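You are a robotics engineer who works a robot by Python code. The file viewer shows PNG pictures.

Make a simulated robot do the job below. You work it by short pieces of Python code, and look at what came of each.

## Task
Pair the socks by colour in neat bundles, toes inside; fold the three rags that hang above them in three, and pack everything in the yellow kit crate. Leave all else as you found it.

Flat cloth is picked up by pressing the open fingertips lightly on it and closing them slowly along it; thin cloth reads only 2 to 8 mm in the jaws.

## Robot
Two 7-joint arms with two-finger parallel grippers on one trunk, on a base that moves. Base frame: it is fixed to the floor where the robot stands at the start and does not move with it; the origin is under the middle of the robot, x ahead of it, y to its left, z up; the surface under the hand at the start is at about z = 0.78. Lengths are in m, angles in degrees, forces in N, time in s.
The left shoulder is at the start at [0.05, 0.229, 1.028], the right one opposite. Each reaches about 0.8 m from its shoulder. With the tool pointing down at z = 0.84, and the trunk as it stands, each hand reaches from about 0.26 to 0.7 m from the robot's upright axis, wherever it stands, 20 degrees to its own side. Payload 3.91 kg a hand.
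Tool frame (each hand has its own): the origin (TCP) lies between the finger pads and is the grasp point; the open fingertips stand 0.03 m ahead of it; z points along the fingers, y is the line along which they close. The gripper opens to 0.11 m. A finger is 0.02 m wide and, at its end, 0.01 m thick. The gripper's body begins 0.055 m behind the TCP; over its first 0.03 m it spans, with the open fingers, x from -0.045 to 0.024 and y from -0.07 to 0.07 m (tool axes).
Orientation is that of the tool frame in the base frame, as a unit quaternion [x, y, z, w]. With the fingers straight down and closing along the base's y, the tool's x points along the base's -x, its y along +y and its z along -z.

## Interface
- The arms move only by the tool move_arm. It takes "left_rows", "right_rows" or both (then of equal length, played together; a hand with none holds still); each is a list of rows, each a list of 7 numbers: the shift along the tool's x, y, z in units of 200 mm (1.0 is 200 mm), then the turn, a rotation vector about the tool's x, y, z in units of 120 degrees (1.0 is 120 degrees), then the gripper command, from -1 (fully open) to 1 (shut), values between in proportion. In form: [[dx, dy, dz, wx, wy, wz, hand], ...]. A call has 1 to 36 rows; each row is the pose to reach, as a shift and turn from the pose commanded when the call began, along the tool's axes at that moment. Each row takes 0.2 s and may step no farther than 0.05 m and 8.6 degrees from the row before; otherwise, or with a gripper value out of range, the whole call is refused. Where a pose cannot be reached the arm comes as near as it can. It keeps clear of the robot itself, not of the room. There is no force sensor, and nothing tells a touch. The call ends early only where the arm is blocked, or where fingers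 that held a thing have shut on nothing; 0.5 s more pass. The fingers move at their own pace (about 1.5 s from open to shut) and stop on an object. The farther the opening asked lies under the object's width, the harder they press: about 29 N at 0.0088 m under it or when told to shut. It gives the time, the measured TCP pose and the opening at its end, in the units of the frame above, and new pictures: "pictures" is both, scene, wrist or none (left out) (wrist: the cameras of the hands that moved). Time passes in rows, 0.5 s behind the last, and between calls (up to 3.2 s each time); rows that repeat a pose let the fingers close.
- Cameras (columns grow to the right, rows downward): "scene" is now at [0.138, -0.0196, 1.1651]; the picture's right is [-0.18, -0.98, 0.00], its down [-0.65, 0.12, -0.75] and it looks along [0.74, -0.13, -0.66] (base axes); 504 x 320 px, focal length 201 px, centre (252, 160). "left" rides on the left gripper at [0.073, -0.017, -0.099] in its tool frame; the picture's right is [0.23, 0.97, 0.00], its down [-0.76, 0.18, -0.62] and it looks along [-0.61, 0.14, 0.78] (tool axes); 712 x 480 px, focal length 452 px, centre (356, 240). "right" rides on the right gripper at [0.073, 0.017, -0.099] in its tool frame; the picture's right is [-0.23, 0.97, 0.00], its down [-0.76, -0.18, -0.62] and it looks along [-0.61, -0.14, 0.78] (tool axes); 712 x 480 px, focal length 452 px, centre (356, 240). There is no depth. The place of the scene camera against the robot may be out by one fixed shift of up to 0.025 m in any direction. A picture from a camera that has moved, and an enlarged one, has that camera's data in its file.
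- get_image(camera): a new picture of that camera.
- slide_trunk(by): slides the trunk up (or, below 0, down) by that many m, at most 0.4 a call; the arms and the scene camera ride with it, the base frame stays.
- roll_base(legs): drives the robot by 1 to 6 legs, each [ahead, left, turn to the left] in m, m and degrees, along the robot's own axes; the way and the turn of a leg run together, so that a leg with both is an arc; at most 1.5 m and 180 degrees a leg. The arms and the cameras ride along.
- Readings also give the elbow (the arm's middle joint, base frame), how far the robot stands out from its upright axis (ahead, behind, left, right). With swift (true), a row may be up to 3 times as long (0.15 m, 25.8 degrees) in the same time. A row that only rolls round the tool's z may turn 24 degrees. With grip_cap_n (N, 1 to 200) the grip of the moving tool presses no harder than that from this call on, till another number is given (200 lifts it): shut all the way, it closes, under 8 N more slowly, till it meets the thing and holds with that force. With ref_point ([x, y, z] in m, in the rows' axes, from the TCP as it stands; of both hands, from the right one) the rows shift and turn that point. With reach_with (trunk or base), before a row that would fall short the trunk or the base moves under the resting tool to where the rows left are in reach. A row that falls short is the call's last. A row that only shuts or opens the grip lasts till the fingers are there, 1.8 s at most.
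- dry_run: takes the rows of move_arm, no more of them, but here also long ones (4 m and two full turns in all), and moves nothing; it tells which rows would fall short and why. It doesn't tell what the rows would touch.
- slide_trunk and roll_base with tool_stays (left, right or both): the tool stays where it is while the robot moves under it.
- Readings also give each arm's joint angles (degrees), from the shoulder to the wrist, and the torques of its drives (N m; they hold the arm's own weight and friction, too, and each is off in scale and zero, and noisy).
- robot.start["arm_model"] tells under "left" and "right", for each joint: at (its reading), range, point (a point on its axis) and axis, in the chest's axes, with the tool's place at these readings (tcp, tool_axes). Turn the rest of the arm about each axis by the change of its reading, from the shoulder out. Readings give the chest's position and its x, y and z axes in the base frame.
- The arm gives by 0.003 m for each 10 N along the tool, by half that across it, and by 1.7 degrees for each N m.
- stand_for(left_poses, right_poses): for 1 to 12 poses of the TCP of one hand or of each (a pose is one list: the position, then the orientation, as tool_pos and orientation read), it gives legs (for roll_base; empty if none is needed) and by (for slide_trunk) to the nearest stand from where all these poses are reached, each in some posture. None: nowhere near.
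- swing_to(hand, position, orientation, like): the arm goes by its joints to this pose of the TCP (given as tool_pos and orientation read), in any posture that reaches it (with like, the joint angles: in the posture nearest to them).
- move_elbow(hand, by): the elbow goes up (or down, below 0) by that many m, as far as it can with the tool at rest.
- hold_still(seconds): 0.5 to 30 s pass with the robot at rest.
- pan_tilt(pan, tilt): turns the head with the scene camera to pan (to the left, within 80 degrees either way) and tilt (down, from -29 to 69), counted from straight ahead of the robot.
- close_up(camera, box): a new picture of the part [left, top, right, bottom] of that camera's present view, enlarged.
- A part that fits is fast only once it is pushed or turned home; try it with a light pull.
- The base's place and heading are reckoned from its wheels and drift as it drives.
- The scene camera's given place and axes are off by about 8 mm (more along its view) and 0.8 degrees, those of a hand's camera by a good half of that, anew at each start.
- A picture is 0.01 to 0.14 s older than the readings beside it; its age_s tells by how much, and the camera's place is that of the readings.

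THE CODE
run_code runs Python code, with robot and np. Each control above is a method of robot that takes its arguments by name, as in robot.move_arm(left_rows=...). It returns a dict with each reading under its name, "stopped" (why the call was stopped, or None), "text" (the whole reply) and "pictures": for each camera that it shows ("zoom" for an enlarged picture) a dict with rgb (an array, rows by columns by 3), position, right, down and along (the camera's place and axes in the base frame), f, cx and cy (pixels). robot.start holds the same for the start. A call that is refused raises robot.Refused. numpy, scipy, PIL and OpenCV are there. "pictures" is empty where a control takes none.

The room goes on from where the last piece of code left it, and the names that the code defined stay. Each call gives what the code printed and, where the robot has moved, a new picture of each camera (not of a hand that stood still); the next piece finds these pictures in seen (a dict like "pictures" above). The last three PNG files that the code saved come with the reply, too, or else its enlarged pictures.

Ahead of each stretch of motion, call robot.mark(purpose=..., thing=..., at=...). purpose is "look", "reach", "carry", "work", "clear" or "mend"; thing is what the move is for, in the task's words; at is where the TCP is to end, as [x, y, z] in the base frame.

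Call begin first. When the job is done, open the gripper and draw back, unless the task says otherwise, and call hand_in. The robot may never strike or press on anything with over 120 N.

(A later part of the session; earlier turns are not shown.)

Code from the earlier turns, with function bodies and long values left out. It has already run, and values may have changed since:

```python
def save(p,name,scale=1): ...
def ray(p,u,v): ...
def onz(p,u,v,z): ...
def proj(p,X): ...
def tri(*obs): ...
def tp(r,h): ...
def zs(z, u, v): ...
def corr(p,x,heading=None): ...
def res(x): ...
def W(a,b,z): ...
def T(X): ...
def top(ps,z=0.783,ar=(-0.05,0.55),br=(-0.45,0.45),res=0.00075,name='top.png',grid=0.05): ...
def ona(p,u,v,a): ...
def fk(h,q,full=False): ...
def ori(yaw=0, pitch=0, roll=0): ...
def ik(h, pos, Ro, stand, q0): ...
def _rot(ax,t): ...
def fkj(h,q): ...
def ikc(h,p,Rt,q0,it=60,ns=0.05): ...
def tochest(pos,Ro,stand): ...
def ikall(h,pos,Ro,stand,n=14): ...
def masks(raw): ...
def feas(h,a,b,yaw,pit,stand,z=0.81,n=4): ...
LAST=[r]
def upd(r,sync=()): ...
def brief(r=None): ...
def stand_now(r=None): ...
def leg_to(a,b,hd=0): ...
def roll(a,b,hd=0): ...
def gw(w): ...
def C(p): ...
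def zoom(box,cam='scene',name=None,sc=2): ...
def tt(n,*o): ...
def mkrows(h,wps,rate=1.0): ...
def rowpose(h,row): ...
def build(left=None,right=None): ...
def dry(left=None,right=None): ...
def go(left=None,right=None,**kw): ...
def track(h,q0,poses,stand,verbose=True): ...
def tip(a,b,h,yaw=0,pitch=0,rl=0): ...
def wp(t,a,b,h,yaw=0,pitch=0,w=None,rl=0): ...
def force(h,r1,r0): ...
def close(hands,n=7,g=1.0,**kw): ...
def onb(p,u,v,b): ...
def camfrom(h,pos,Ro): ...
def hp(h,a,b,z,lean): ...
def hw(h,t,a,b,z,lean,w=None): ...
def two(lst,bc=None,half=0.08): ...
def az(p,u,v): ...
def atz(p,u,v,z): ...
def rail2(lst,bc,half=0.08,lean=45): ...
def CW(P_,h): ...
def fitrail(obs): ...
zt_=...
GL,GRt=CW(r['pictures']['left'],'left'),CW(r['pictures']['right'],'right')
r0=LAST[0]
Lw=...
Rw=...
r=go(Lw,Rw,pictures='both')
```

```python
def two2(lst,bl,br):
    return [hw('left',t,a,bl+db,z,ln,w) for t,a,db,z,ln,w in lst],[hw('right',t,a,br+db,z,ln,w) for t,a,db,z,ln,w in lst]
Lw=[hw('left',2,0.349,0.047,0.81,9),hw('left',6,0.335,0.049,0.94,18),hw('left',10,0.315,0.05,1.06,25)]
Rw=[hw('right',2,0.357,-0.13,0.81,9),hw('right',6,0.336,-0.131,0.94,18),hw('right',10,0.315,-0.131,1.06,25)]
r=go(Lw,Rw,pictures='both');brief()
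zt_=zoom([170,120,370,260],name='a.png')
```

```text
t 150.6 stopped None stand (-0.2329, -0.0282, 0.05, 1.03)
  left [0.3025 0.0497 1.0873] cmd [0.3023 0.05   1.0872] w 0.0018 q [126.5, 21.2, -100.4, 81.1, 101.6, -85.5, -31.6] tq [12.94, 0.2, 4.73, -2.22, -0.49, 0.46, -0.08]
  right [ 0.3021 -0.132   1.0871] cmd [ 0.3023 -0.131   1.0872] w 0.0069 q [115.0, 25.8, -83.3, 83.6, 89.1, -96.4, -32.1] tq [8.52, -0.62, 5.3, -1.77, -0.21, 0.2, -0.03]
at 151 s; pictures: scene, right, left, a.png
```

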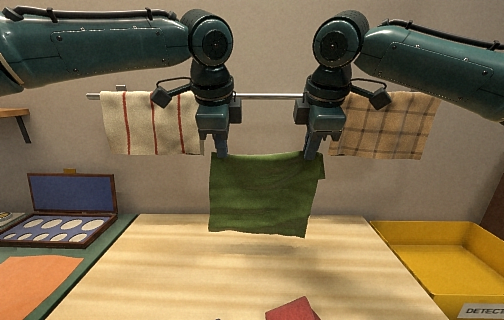

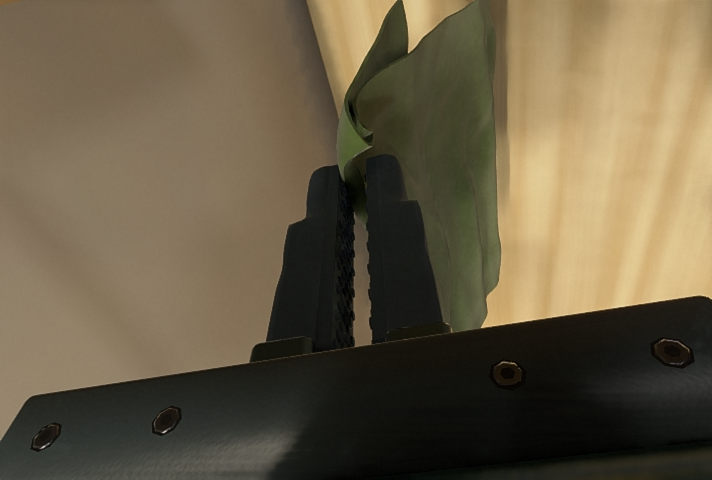

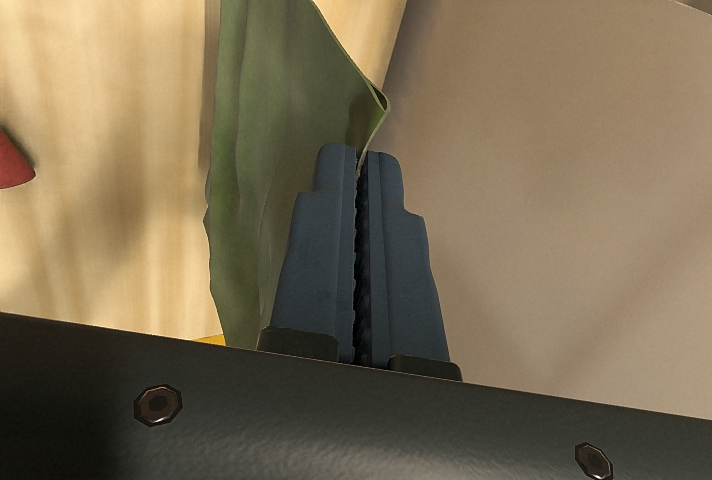

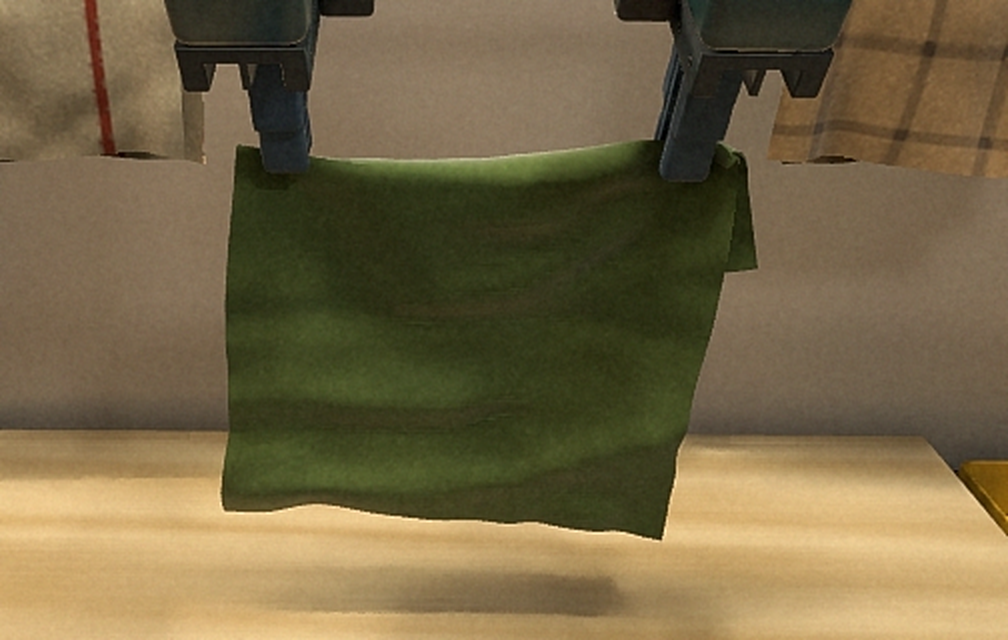

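```python
Lw=[hw('left',5,0.43,0.065,1.032,56),hw('left',7,0.425,0.067,1.005,54),hw('left',11,0.345,0.07,0.925,42),hw('left',15,0.255,0.07,0.845,30),hw('left',18,0.21,0.07,0.812,25)]
Rw=[hw('right',5,0.43,-0.114,1.052,56),hw('right',7,0.424,-0.112,1.026,54),hw('right',11,0.338,-0.109,0.94,42),hw('right',15,0.242,-0.109,0.853,30),hw('right',18,0.194,-0.109,0.82,25)]
d=dry(Lw,Rw)
if 'every row' in d['text']:
    r=go(Lw,Rw,pictures='both');brief()
    zt_=zoom([160,195,360,320],name='a.png')
```

```text
18 rows every row is in reach
t 155.6 stopped None stand (-0.2329, -0.0282, 0.05, 1.031)
  left [0.1973 0.0698 0.8394] cmd [0.1973 0.07   0.8392] w 0.0018 q [111.4, 31.1, -116.7, 122.5, 71.1, -67.9, 5.9] tq [11.27, -0.15, 5.12, -0.41, -0.35, 0.2, -0.09]
  right [ 0.1806 -0.1102  0.8472] cmd [ 0.1813 -0.109   0.8472] w 0.0034 q [95.2, 32.9, -97.7, 124.4, 65.9, -84.7, 3.9] tq [7.72, 0.92, 5.29, -0.33, -0.17, 0.0, -0.02]
at 156 s; pictures: scene, right, left, a.png
```

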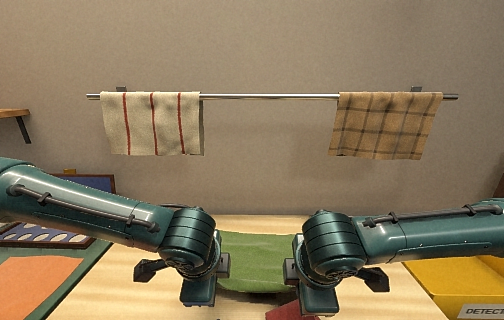

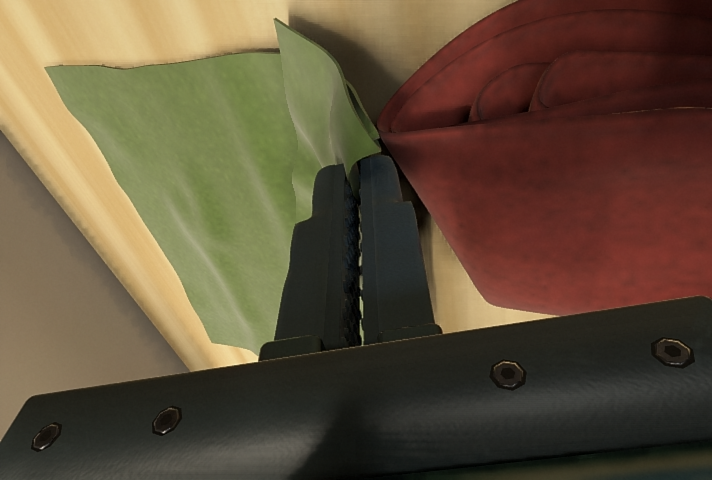

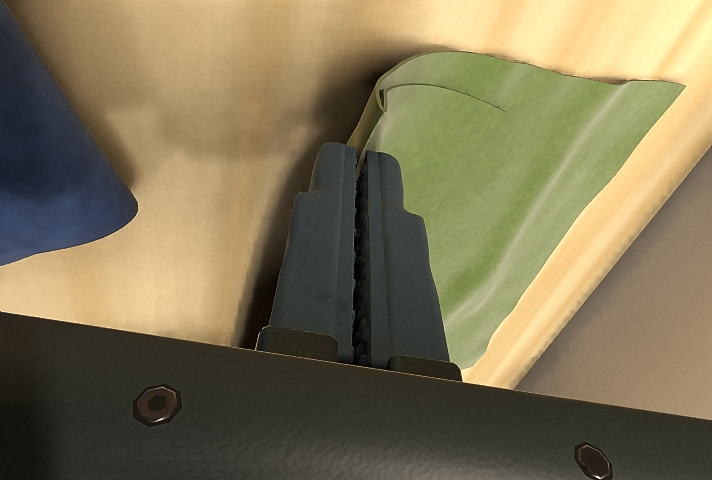

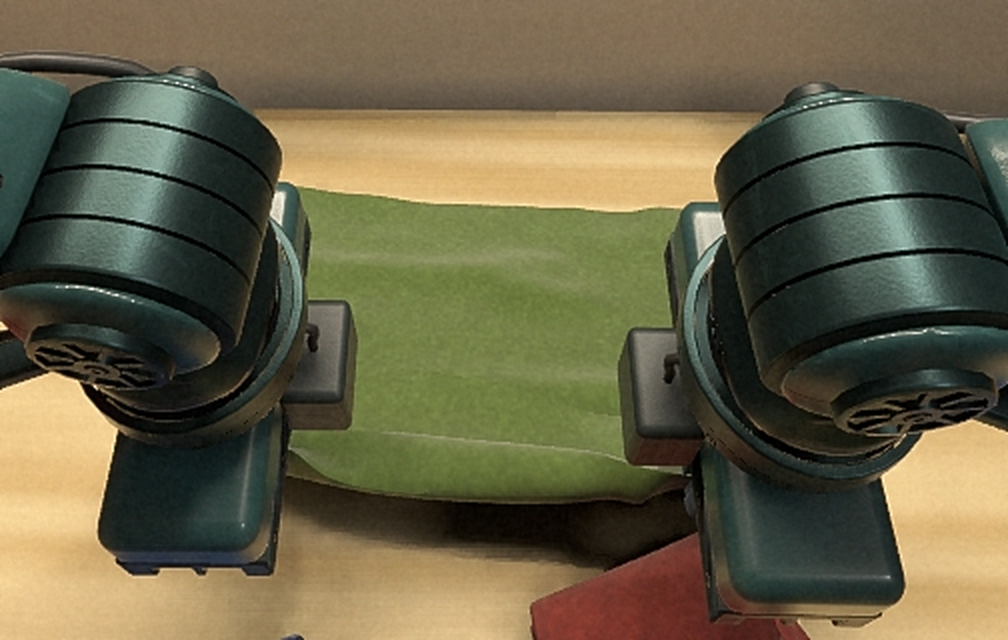

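```python
GL,GRt=CW(r['pictures']['left'],'left'),CW(r['pictures']['right'],'right')
hl=T(onz(GL,686,86,0.782));hr=T(onz(GRt,46,67,0.782));print(hl,hr,T(onz(GL,505,110,0.785)))
Lw=[hw('left',3,0.21,0.07,0.811,25,0.025),hw('left',6,0.215,0.07,0.845,20,0.034),hw('left',11,0.315,0.068,0.835,3,0.034)]
Rw=[hw('right',3,0.198,-0.109,0.821,25,0.025),hw('right',6,0.205,-0.109,0.855,20,0.034),hw('right',11,0.305,-0.105,0.835,3,0.034)]
r=go(Lw,Rw,pictures='both');brief()
zt_=zoom([160,195,360,320],name='a.png')
GL,GRt=CW(r['pictures']['left'],'left'),CW(r['pictures']['right'],'right')
_=top([GL],z=0.782,br=(-0.2,0.16),ar=(0.16,0.48),res=0.0004,name='b.png',grid=0.02)
_=top([GRt],z=0.782,br=(-0.2,0.16),ar=(0.16,0.48),res=0.0004,name='c.png',grid=0.02)
```

```text
[0.4054 0.0933 0.782 ] [ 0.3858 -0.1476  0.782 ] [0.2877 0.078  0.785 ]
t 158.7 stopped None stand (-0.2329, -0.0282, 0.05, 1.0307)
  left [0.3128 0.0678 0.8655] cmd [0.3134 0.068  0.865 ] w 0.0339 q [104.7, 20.2, -109.1, 76.0, 104.8, -78.4, -37.6] tq [15.92, 1.18, 5.01, -1.06, -0.19, 0.35, -0.03]
  right [ 0.3025 -0.1057  0.8652] cmd [ 0.3034 -0.105   0.865 ] w 0.0337 q [94.4, 20.5, -92.4, 77.7, 91.6, -88.5, -32.8] tq [10.55, 0.81, 5.45, 0.0, 0.0, 0.07, 0.09]
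at 159 s; pictures: scene, right, left, a.png, b.png, c.png
```

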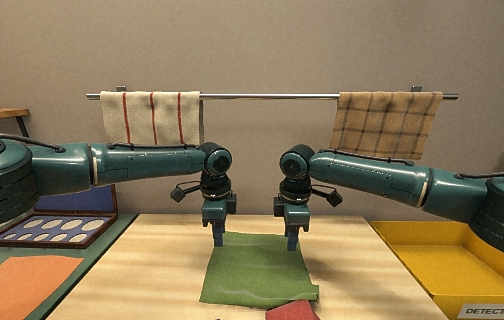

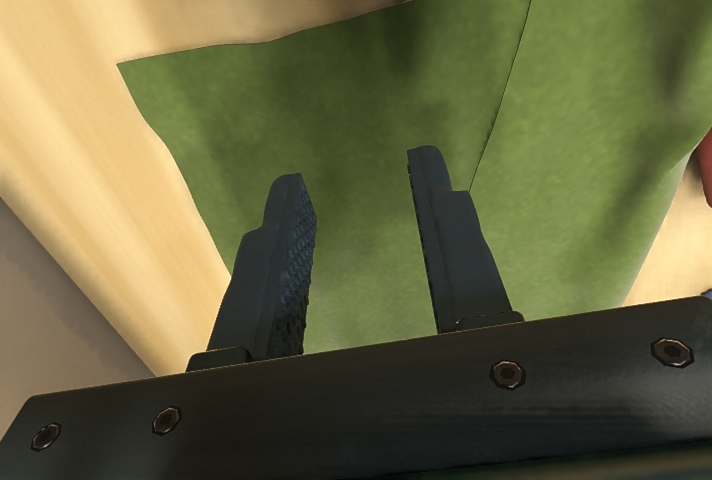

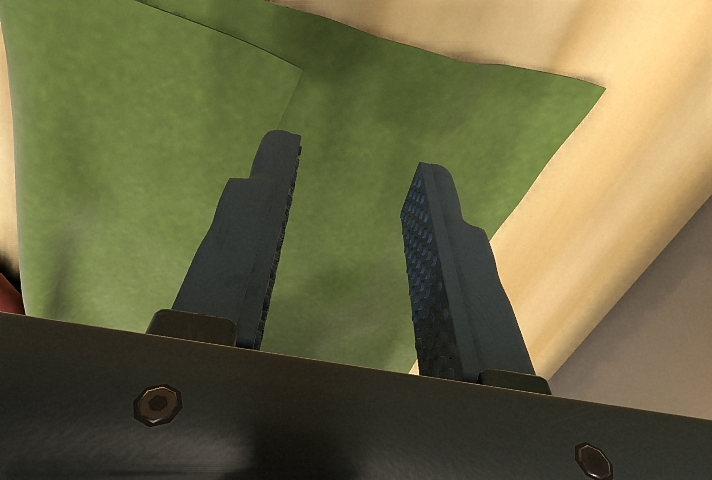

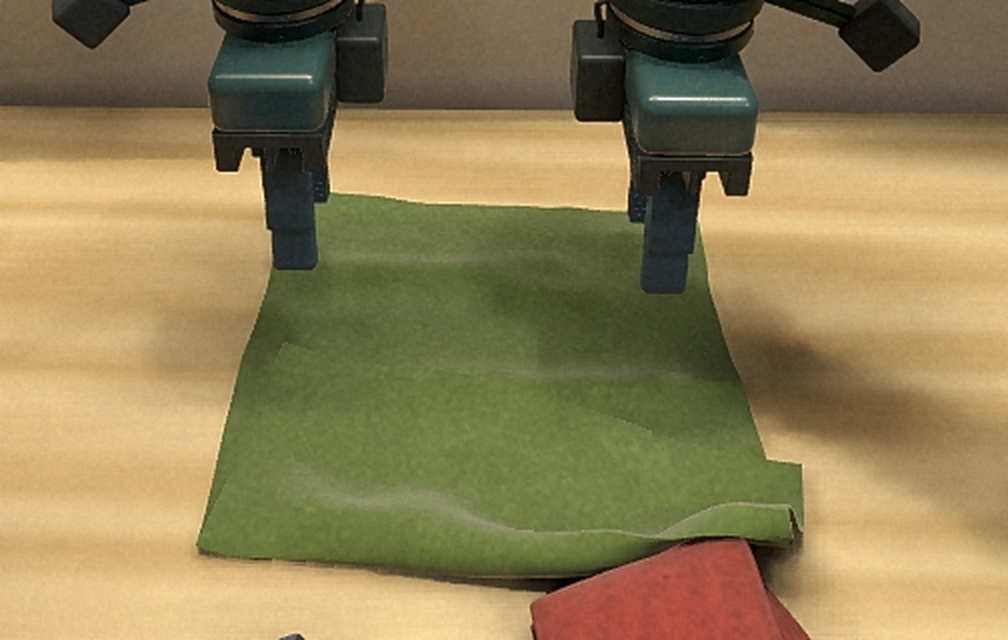

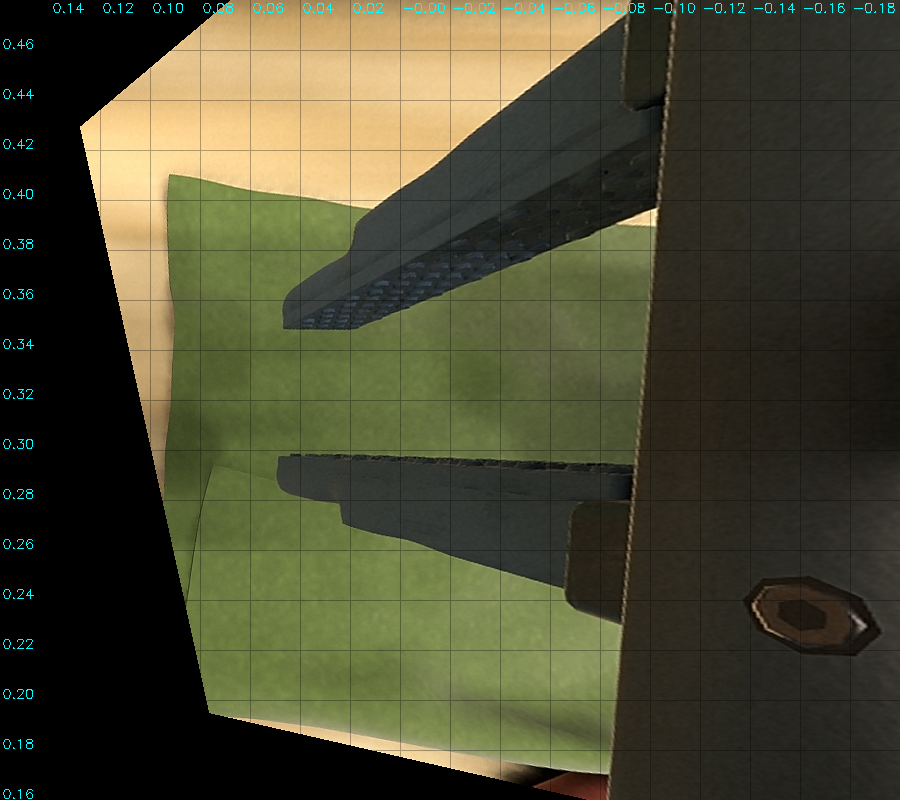

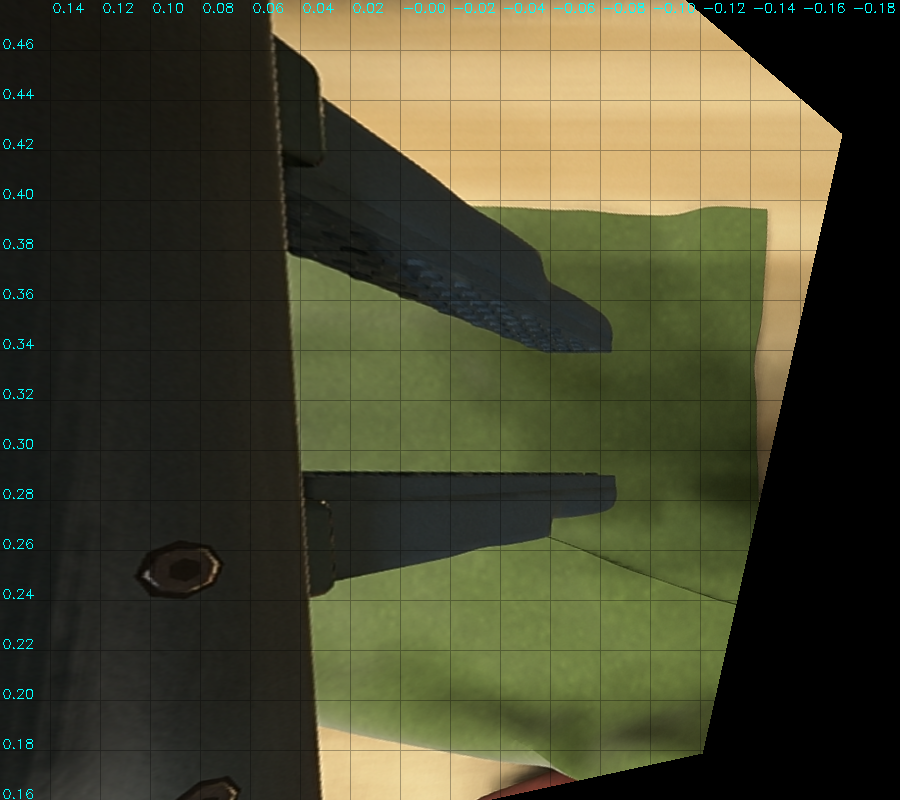

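```python
robot.mark(purpose='work',thing='green rag',at=list(W(0.30,-0.03,0.81)))
r0=LAST[0]
Lw=[hw('left',3,0.3035,0.047,0.795,-1,0.031),hw('left',5,0.3035,0.047,0.7765,-2,0.031),hw('left',6,0.3035,0.047,0.7765,-2,0.031),hw('left',12,0.2905,0.047,0.7765,-2,0.0),hw('left',13,0.2905,0.047,0.7765,-2,0.0)]
Rw=[hw('right',3,0.293,-0.105,0.795,0,0.031),hw('right',5,0.293,-0.105,0.7775,0,0.031),hw('right',6,0.293,-0.105,0.7775,0,0.031),hw('right',12,0.28,-0.105,0.7775,0,0.0),hw('right',13,0.28,-0.105,0.7775,0,0.0)]
r=go(Lw,Rw,pictures='both');brief();print(force('left',r,r0),force('right',r,r0))
```

```text
t 161.4 stopped None stand (-0.2329, -0.0282, 0.05, 1.0307)
  left [0.2922 0.0464 0.8086] cmd [0.2915 0.047  0.8065] w 0.002 q [99.1, 16.9, -110.7, 75.3, 104.8, -76.1, -35.4] tq [13.09, 0.64, 4.15, -0.24, 0.17, 0.11, -0.06]
  right [ 0.2802 -0.1058  0.8097] cmd [ 0.28   -0.105   0.8075] w 0.0021 q [88.7, 21.9, -93.8, 81.6, 89.1, -85.3, -30.1] tq [8.44, 0.49, 4.53, 1.1, 0.14, -0.11, 0.03]
[2.3985 0.2049 4.2508] [1.4838 0.0252 3.4126]
at 161 s; pictures: scene, right, left
```

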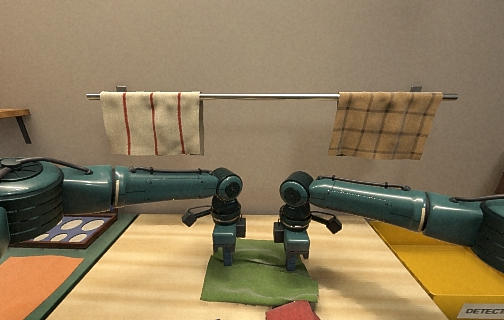

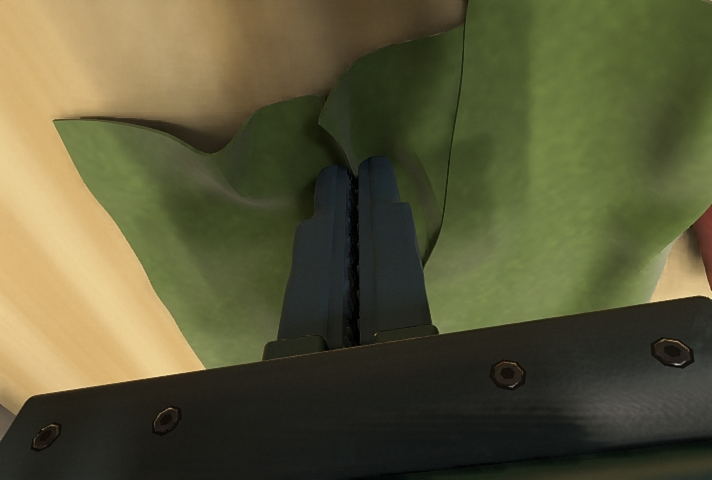

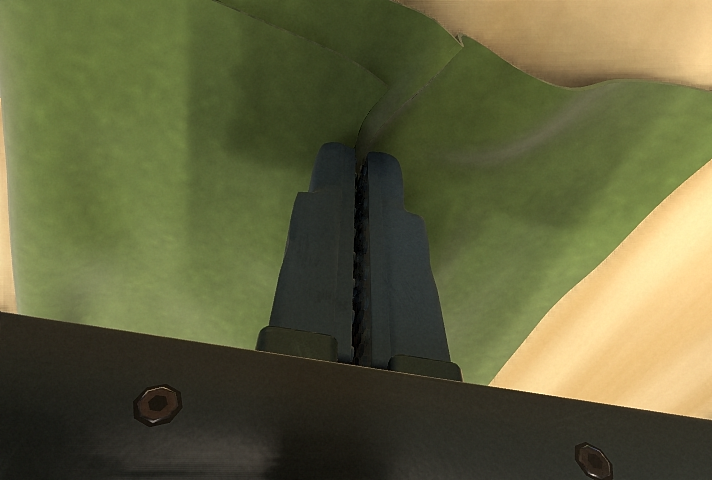

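```python
Lw=[hw('left',2,0.291,0.047,0.805,0),hw('left',6,0.29,0.052,0.92,10),hw('left',10,0.32,0.06,1.03,20)]
Rw=[hw('right',2,0.28,-0.105,0.805,0),hw('right',6,0.284,-0.101,0.92,10),hw('right',10,0.32,-0.093,1.03,20)]
r=go(Lw,Rw,pictures='both');brief()
zt_=zoom([170,130,370,270],name='a.png')
```

```text
t 163.9 stopped None stand (-0.2329, -0.0282, 0.05, 1.0305)
  left [0.3094 0.0603 1.0583] cmd [0.3097 0.06   1.0582] w 0.002 q [123.4, 21.5, -101.9, 78.9, 103.8, -85.9, -34.6] tq [13.99, 0.86, 5.04, -2.34, -0.43, 0.41, -0.11]
  right [ 0.3088 -0.0931  1.0591] cmd [ 0.3097 -0.093   1.0582] w 0.0021 q [112.2, 18.5, -84.3, 76.9, 90.4, -96.8, -31.4] tq [10.02, 1.6, 5.3, -1.13, -0.26, 0.15, 0.08]
at 164 s; pictures: scene, right, left, a.png
```

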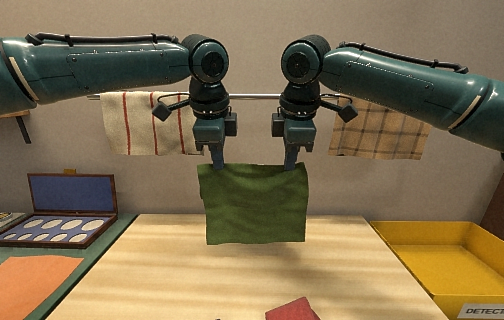

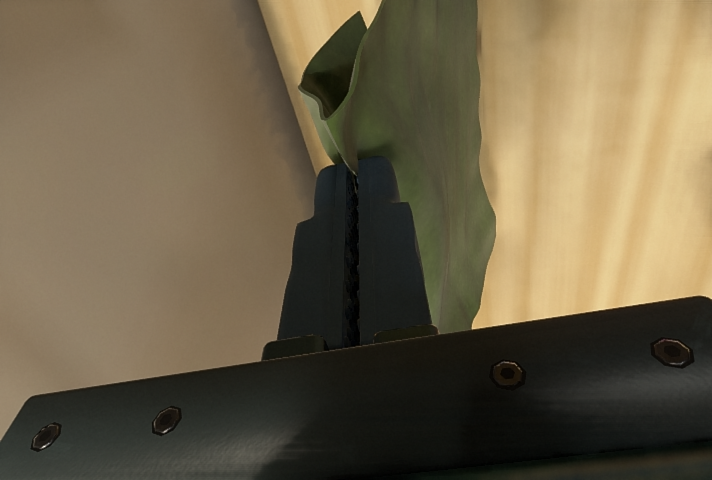

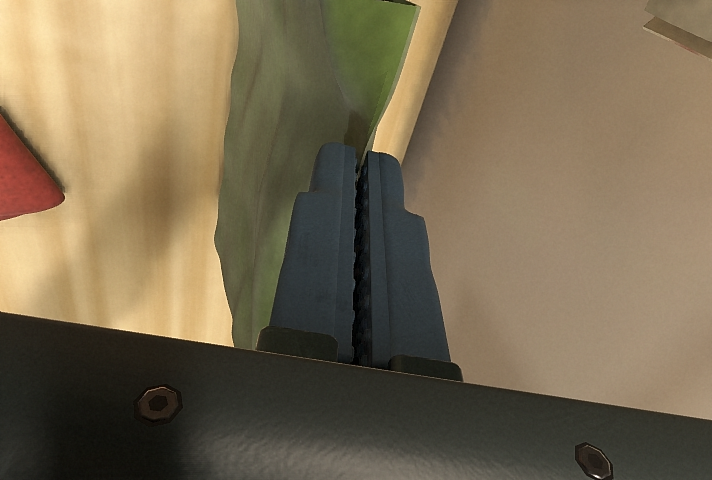

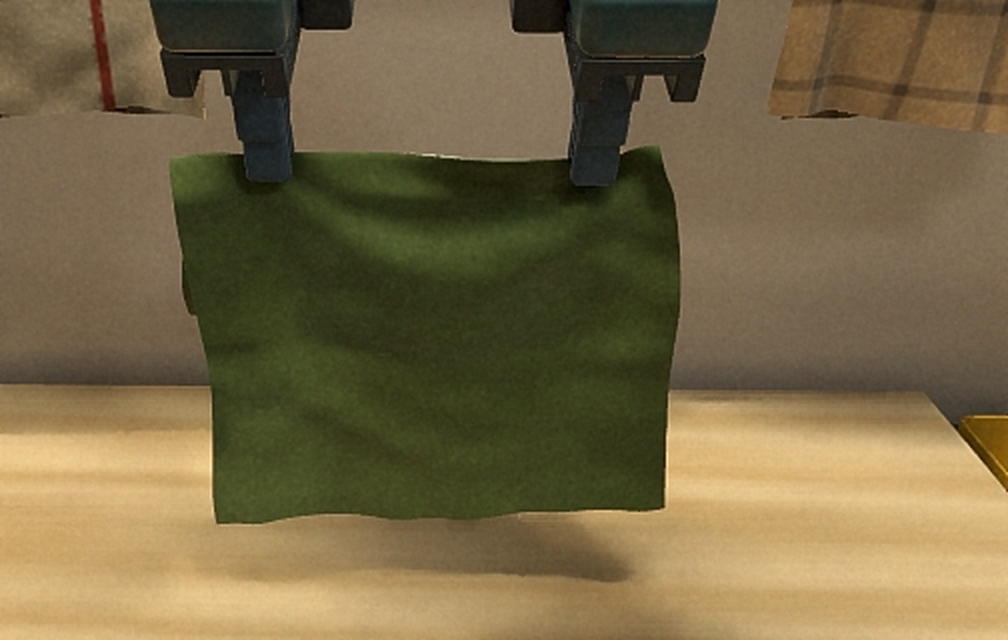

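```python
GL,GRt=CW(r['pictures']['left'],'left'),CW(r['pictures']['right'],'right')
print([ona(zt_,u/2,v/2,0.322) for u,v in [(217,523),(440,519),(665,507),(170,160),(660,147),(268,181),(593,185)]],ona(zt_,95,157,0.335))
print('hem a',[atz(GL,u,v,0.815)[0] for u,v in [(238,10),(215,240),(232,330)]],[atz(GRt,u,v,0.815)[0] for u,v in [(478,10),(496,230),(475,320)]])
print('back hem R',onb(GRt,360,12,-0.137), 'back hem L',onb(GL,420,6,0.108))
```

```text
[array([0.322 , 0.1073, 0.8175]), array([ 0.322 , -0.0203,  0.823 ]), array([ 0.322 , -0.1464,  0.834 ]), array([0.322 , 0.1133, 1.0407]), array([ 0.322 , -0.1243,  1.0496]), array([0.322 , 0.0658, 1.03  ]), array([ 0.322 , -0.0935,  1.0294])] [0.335  0.115  0.9466]
hem a [0.3178, 0.3097, 0.3315] [0.3135, 0.3096, 0.3371]
back hem R [ 0.3172 -0.137   1.0052] back hem L [0.3184 0.108  1.0412]
at 164 s; pictures: none, as the robot has not moved
```

```python
Lw=[hw('left',3,0.36,0.068,1.008,22),hw('left',5,0.348,0.069,0.984,20),hw('left',8,0.295,0.069,0.931,15),hw('left',11,0.245,0.069,0.886,10)]
Rw=[hw('right',3,0.36,-0.084,1.002,22),hw('right',5,0.346,-0.084,0.976,20),hw('right',8,0.293,-0.084,0.924,15),hw('right',11,0.245,-0.084,0.880,10)]
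r=go(Lw,Rw,pictures='both');brief()
zt_=zoom([170,190,350,320],name='a.png')
```

```text
t 169.6 stopped None stand (-0.2329, -0.0282, 0.05, 1.0297)
  left [0.2393 0.0686 0.9156] cmd [0.2398 0.069  0.9155] w 0.002 q [114.9, 29.1, -108.0, 101.2, 100.9, -77.3, -21.0] tq [12.61, 0.48, 5.6, -1.81, -0.13, 0.2, -0.11]
  right [ 0.2394 -0.0851  0.9092] cmd [ 0.2398 -0.084   0.9095] w 0.0021 q [99.9, 24.4, -90.2, 97.8, 89.7, -89.8, -16.3] tq [8.95, 0.4, 6.03, -1.01, 0.01, -0.03, 0.0]
at 170 s; pictures: scene, right, left, a.png
```

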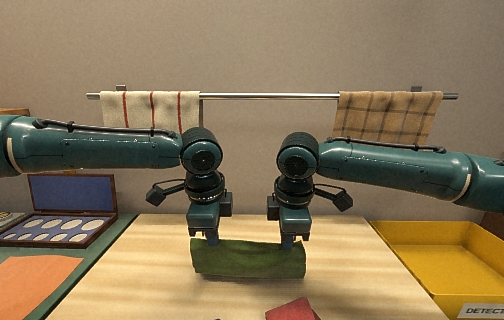

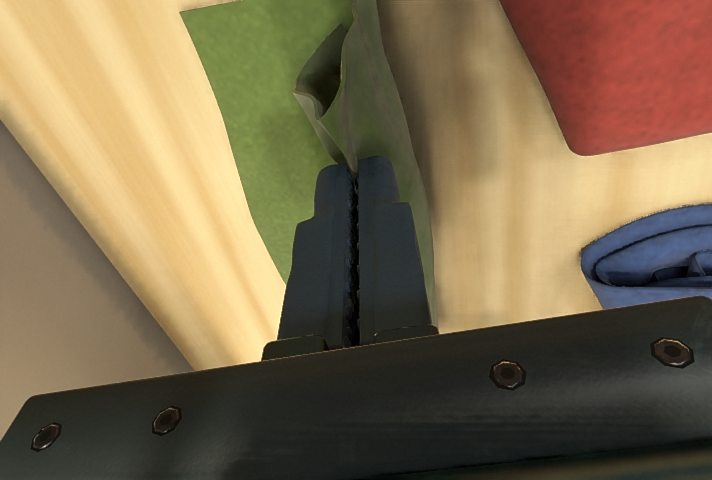

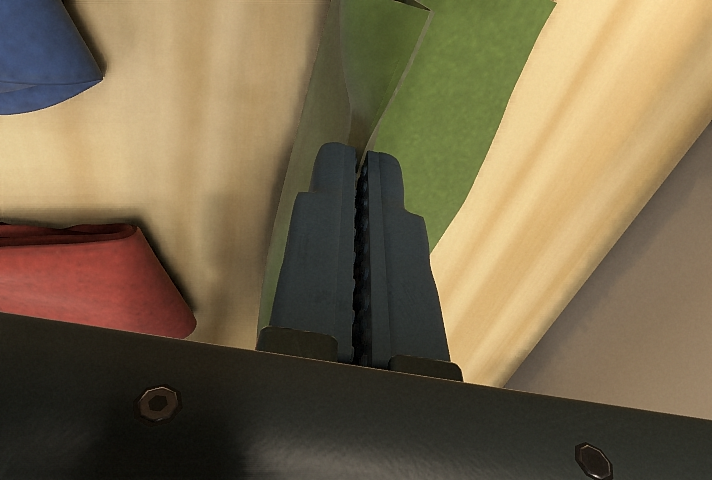

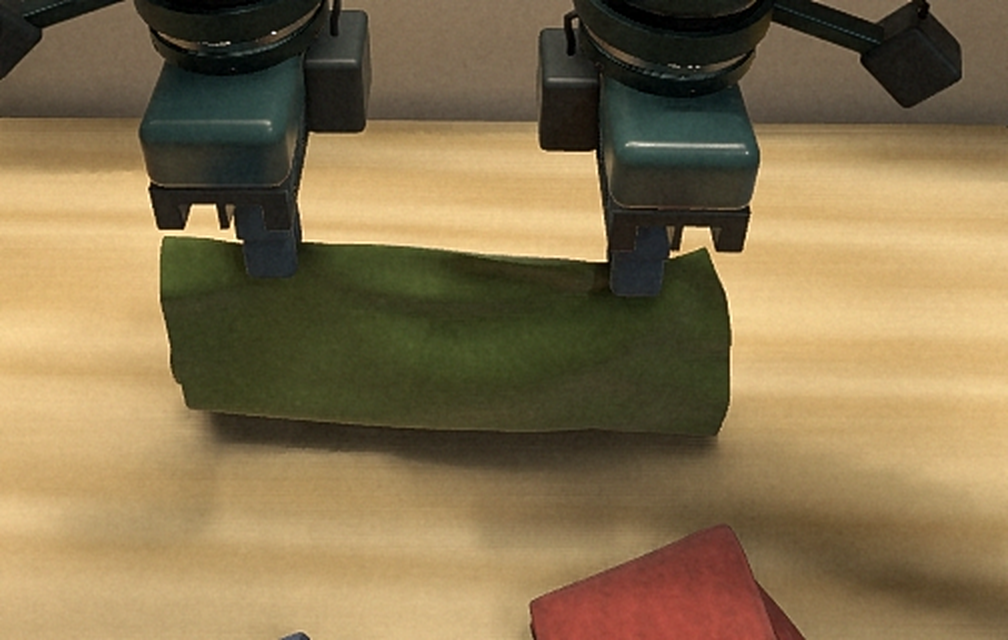

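```python
GL,GRt=CW(r['pictures']['left'],'left'),CW(r['pictures']['right'],'right')
print('hem L',[T(onz(GL,u,v,0.782)) for u,v in [(556,3),(505,115),(470,190),(432,255)]])
print('hem R',[T(onz(GRt,u,v,0.782)) for u,v in [(180,12),(215,110),(245,205),(285,285)]])
print('bend',[T(onz(zt_,u/2,v/2,0.79)) for u,v in [(190,408),(450,430),(715,434)]])
```

```text
hem L [array([0.3515, 0.1106, 0.782 ]), array([0.3518, 0.0536, 0.782 ]), array([0.3515, 0.0037, 0.782 ]), array([ 0.3455, -0.0509,  0.782 ])]
hem R [array([ 0.3404, -0.131 ,  0.782 ]), array([ 0.3451, -0.0812,  0.782 ]), array([ 0.3538, -0.0174,  0.782 ]), array([0.352 , 0.0559, 0.782 ])]
bend [array([0.2592, 0.1208, 0.79  ]), array([ 0.25  , -0.0047,  0.79  ]), array([ 0.2506, -0.1289,  0.79  ])]
at 170 s; pictures: none, as the robot has not moved
```

```python
Lw=[hw('left',2,0.268,0.069,0.875,6),hw('left',4,0.30,0.069,0.852,0),hw('left',6,0.326,0.069,0.82,-6),hw('left',9,0.338,0.069,0.79,-10)]
Rw=[hw('right',2,0.266,-0.084,0.87,6),hw('right',4,0.296,-0.084,0.848,0),hw('right',6,0.32,-0.084,0.818,-6),hw('right',9,0.331,-0.084,0.791,-10)]
d=dry(Lw,Rw)
if 'every row' in d['text']:
    r=go(Lw,Rw,pictures='both');brief()
    zt_=zoom([180,215,340,320],name='a.png')
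```

```text
9 rows every row is in reach
t 172.9 stopped None stand (-0.2329, -0.0282, 0.05, 1.0305)
  left [0.343  0.0687 0.819 ] cmd [0.3432 0.069  0.8195] w 0.002 q [95.1, 8.3, -109.3, 46.7, 112.3, -88.4, -54.5] tq [17.33, 1.07, 3.59, -0.74, -0.07, 0.12, -0.06]
  right [ 0.3358 -0.0845  0.8211] cmd [ 0.3362 -0.084   0.8205] w 0.0021 q [88.1, 4.9, -91.1, 45.0, 96.1, -95.3, -49.6] tq [11.57, 0.69, 3.96, 0.6, 0.04, -0.2, 0.11]
at 173 s; pictures: scene, right, left, a.png
```

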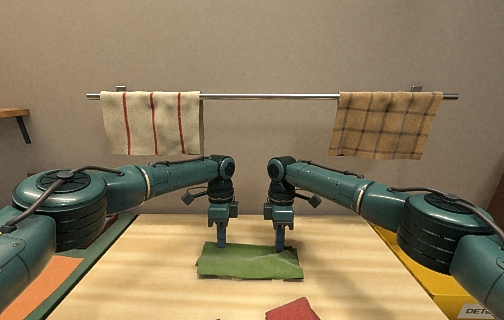

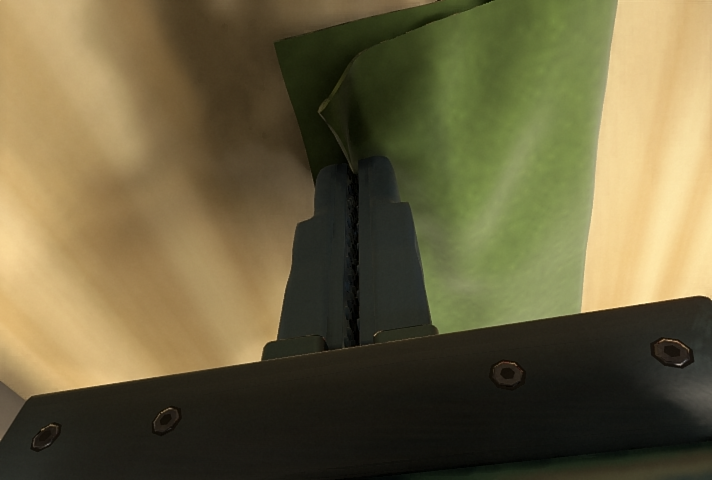

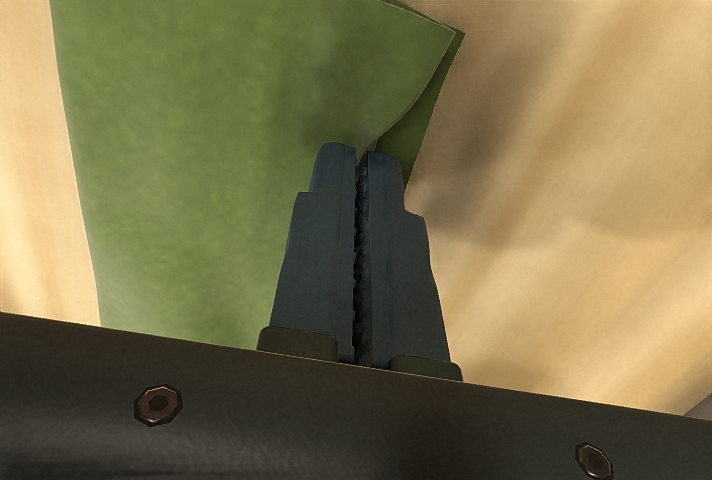

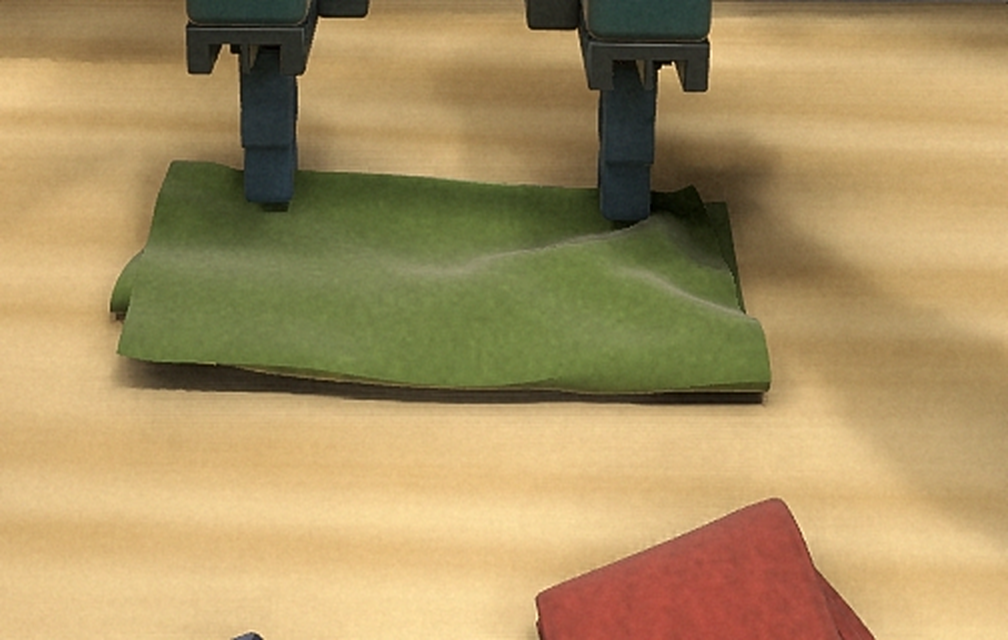

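```python
robot.mark(purpose='mend',thing='green rag',at=list(W(0.335,-0.01,0.82)))
Lw=[hw('left',2,0.318,0.069,0.825,-5),hw('left',5,0.275,0.069,0.872,4),hw('left',7,0.243,0.069,0.888,8)]
Rw=[hw('right',2,0.313,-0.084,0.825,-5),hw('right',5,0.272,-0.084,0.87,4),hw('right',7,0.24,-0.084,0.886,8)]
r=go(Lw,Rw,pictures='both');brief()
zt_=zoom([170,190,350,320],name='a.png')
```

```text
t 174.6 stopped None stand (-0.2329, -0.0282, 0.05, 1.0303)
  left [0.2382 0.0695 0.9187] cmd [0.2388 0.069  0.9177] w 0.002 q [115.0, 28.8, -107.9, 99.8, 103.3, -78.3, -22.6] tq [12.84, -0.3, 5.73, -1.89, -0.12, 0.23, -0.13]
  right [ 0.2349 -0.0849  0.9158] cmd [ 0.2358 -0.084   0.9157] w 0.0021 q [100.6, 24.3, -90.0, 97.1, 92.3, -90.7, -17.0] tq [8.87, 0.23, 6.0, -1.16, 0.02, -0.02, -0.04]
at 175 s; pictures: scene, right, left, a.png
```

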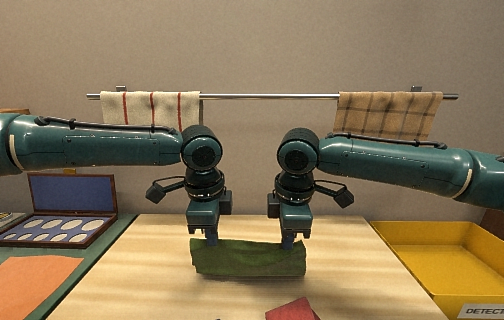

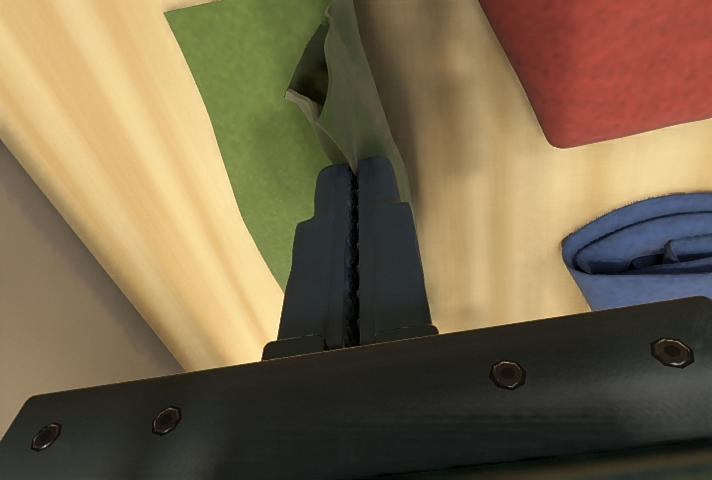

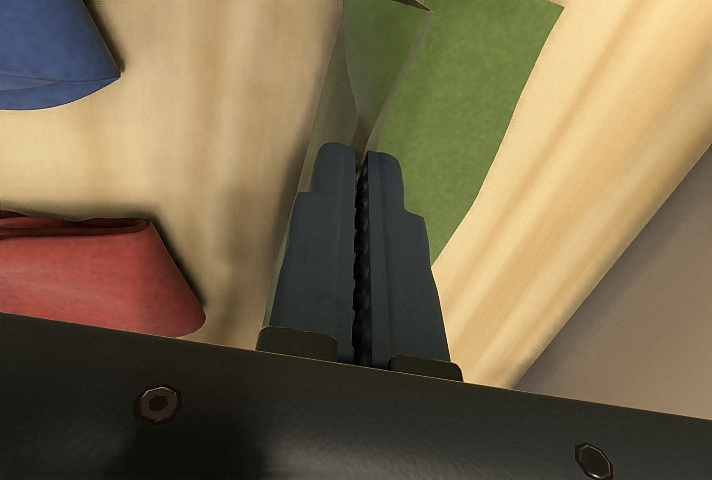

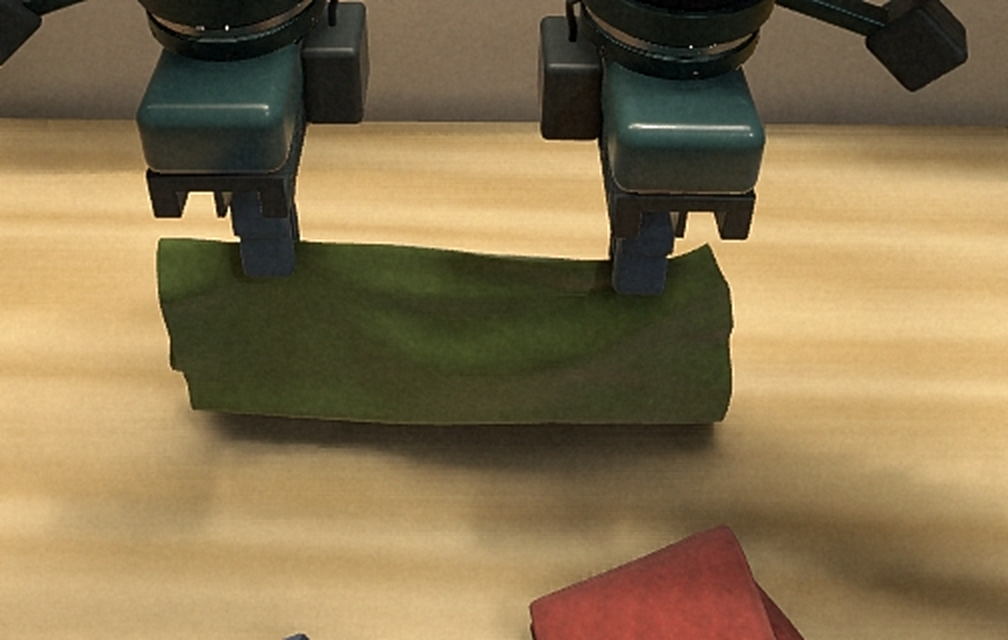

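```python
print(ona(zt_,86,184.5,0.255))
Lw=[hw('left',2,0.241,0.069,0.872,6),hw('left',4,0.256,0.069,0.863,3),hw('left',6,0.285,0.069,0.847,-2),hw('left',8,0.315,0.069,0.821,-7),hw('left',11,0.339,0.069,0.79,-10)]
Rw=[hw('right',2,0.238,-0.084,0.877,6),hw('right',4,0.252,-0.084,0.869,3),hw('right',6,0.283,-0.084,0.851,-2),hw('right',8,0.312,-0.084,0.823,-7),hw('right',11,0.334,-0.084,0.791,-10)]
r=go(Lw,Rw,pictures='both');brief()
zt_=zoom([180,215,340,320],name='a.png')
```

```text
[0.255  0.1253 0.82  ]
t 178.5 stopped None stand (-0.2329, -0.0282, 0.05, 1.0302)
  left [0.3436 0.069  0.8197] cmd [0.3442 0.069  0.8195] w 0.002 q [95.2, 8.4, -109.3, 46.5, 112.6, -88.4, -54.8] tq [17.43, 1.14, 3.47, -0.99, -0.11, 0.11, -0.05]
  right [ 0.3386 -0.0847  0.8211] cmd [ 0.3392 -0.084   0.8205] w 0.0021 q [88.4, 4.1, -91.8, 43.5, 96.3, -95.1, -50.2] tq [11.0, -0.01, 4.12, 0.35, 0.01, -0.13, -0.02]
at 179 s; pictures: scene, right, left, a.png
```

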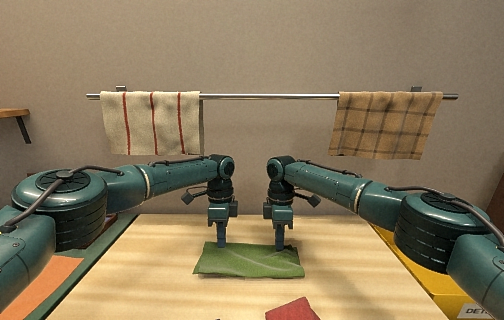

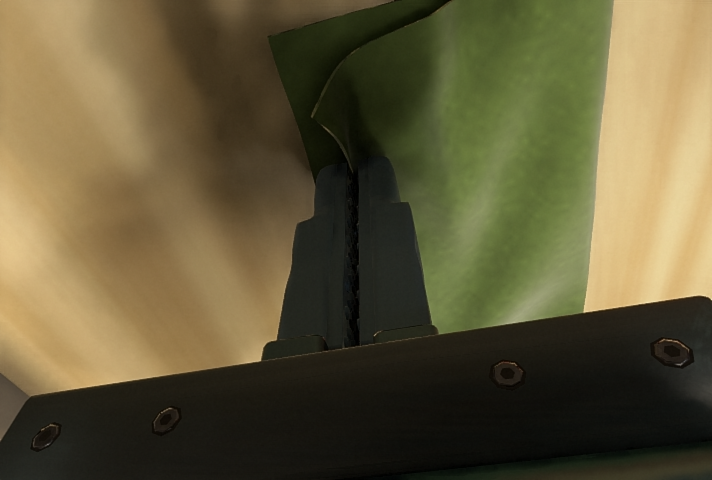

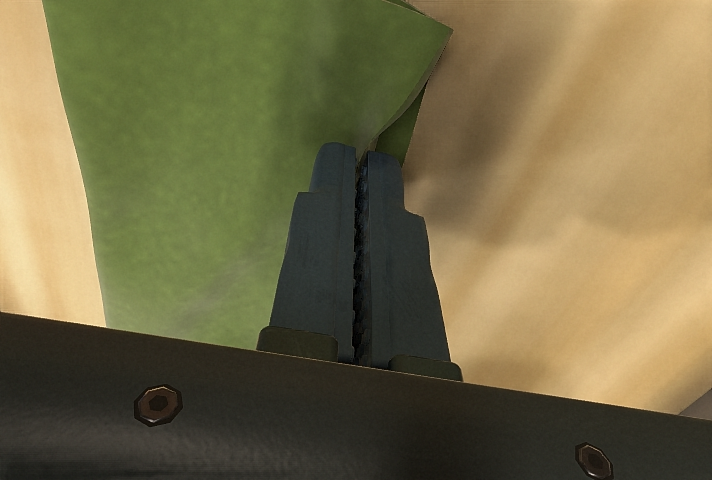

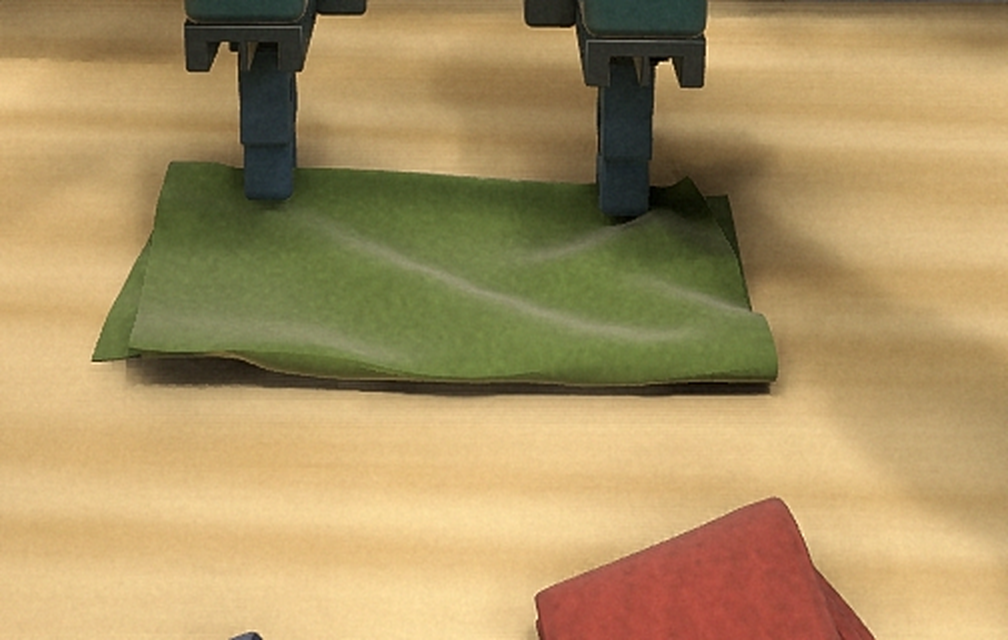

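```python
robot.mark(purpose='clear',thing='green rag',at=list(W(0.3,0.0,0.93)))
Lw=[hw('left',3,0.346,0.069,0.792,-8,0.022),hw('left',5,0.36,0.069,0.80,-3,0.03),hw('left',7,0.357,0.075,0.84,3,0.04),hw('left',12,0.29,0.14,0.90,12,0.05)]
Rw=[hw('right',3,0.341,-0.084,0.793,-8,0.022),hw('right',5,0.355,-0.084,0.801,-3,0.03),hw('right',7,0.352,-0.09,0.84,3,0.04),hw('right',12,0.29,-0.16,0.90,12,0.05)]
d=dry(Lw,Rw)
if 'every row' in d['text']:
    r=go(Lw,Rw,pictures='both');brief()
    zt_=zoom([180,215,340,320],name='a.png')
    _=top([C(r['pictures']['scene']),zt_],z=0.787,br=(-0.2,0.2),ar=(0.16,0.42),res=0.0004,name='b.png',grid=0.02)
```

```text
12 rows every row is in reach
t 181.8 stopped None stand (-0.2329, -0.0282, 0.05, 1.0307)
  left [0.284  0.1396 0.9295] cmd [0.2838 0.14   0.9293] w 0.0512 q [116.1, 36.6, -110.6, 95.4, 100.4, -77.0, -34.5] tq [13.28, -0.97, 5.78, -1.36, -0.17, 0.26, -0.06]
  right [ 0.283  -0.1608  0.9304] cmd [ 0.2838 -0.16    0.9293] w 0.0507 q [101.8, 33.7, -90.7, 94.0, 89.7, -88.9, -29.6] tq [9.19, -1.1, 5.73, -0.8, -0.04, 0.09, 0.02]
at 182 s; pictures: scene, right, left, a.png, b.png
```

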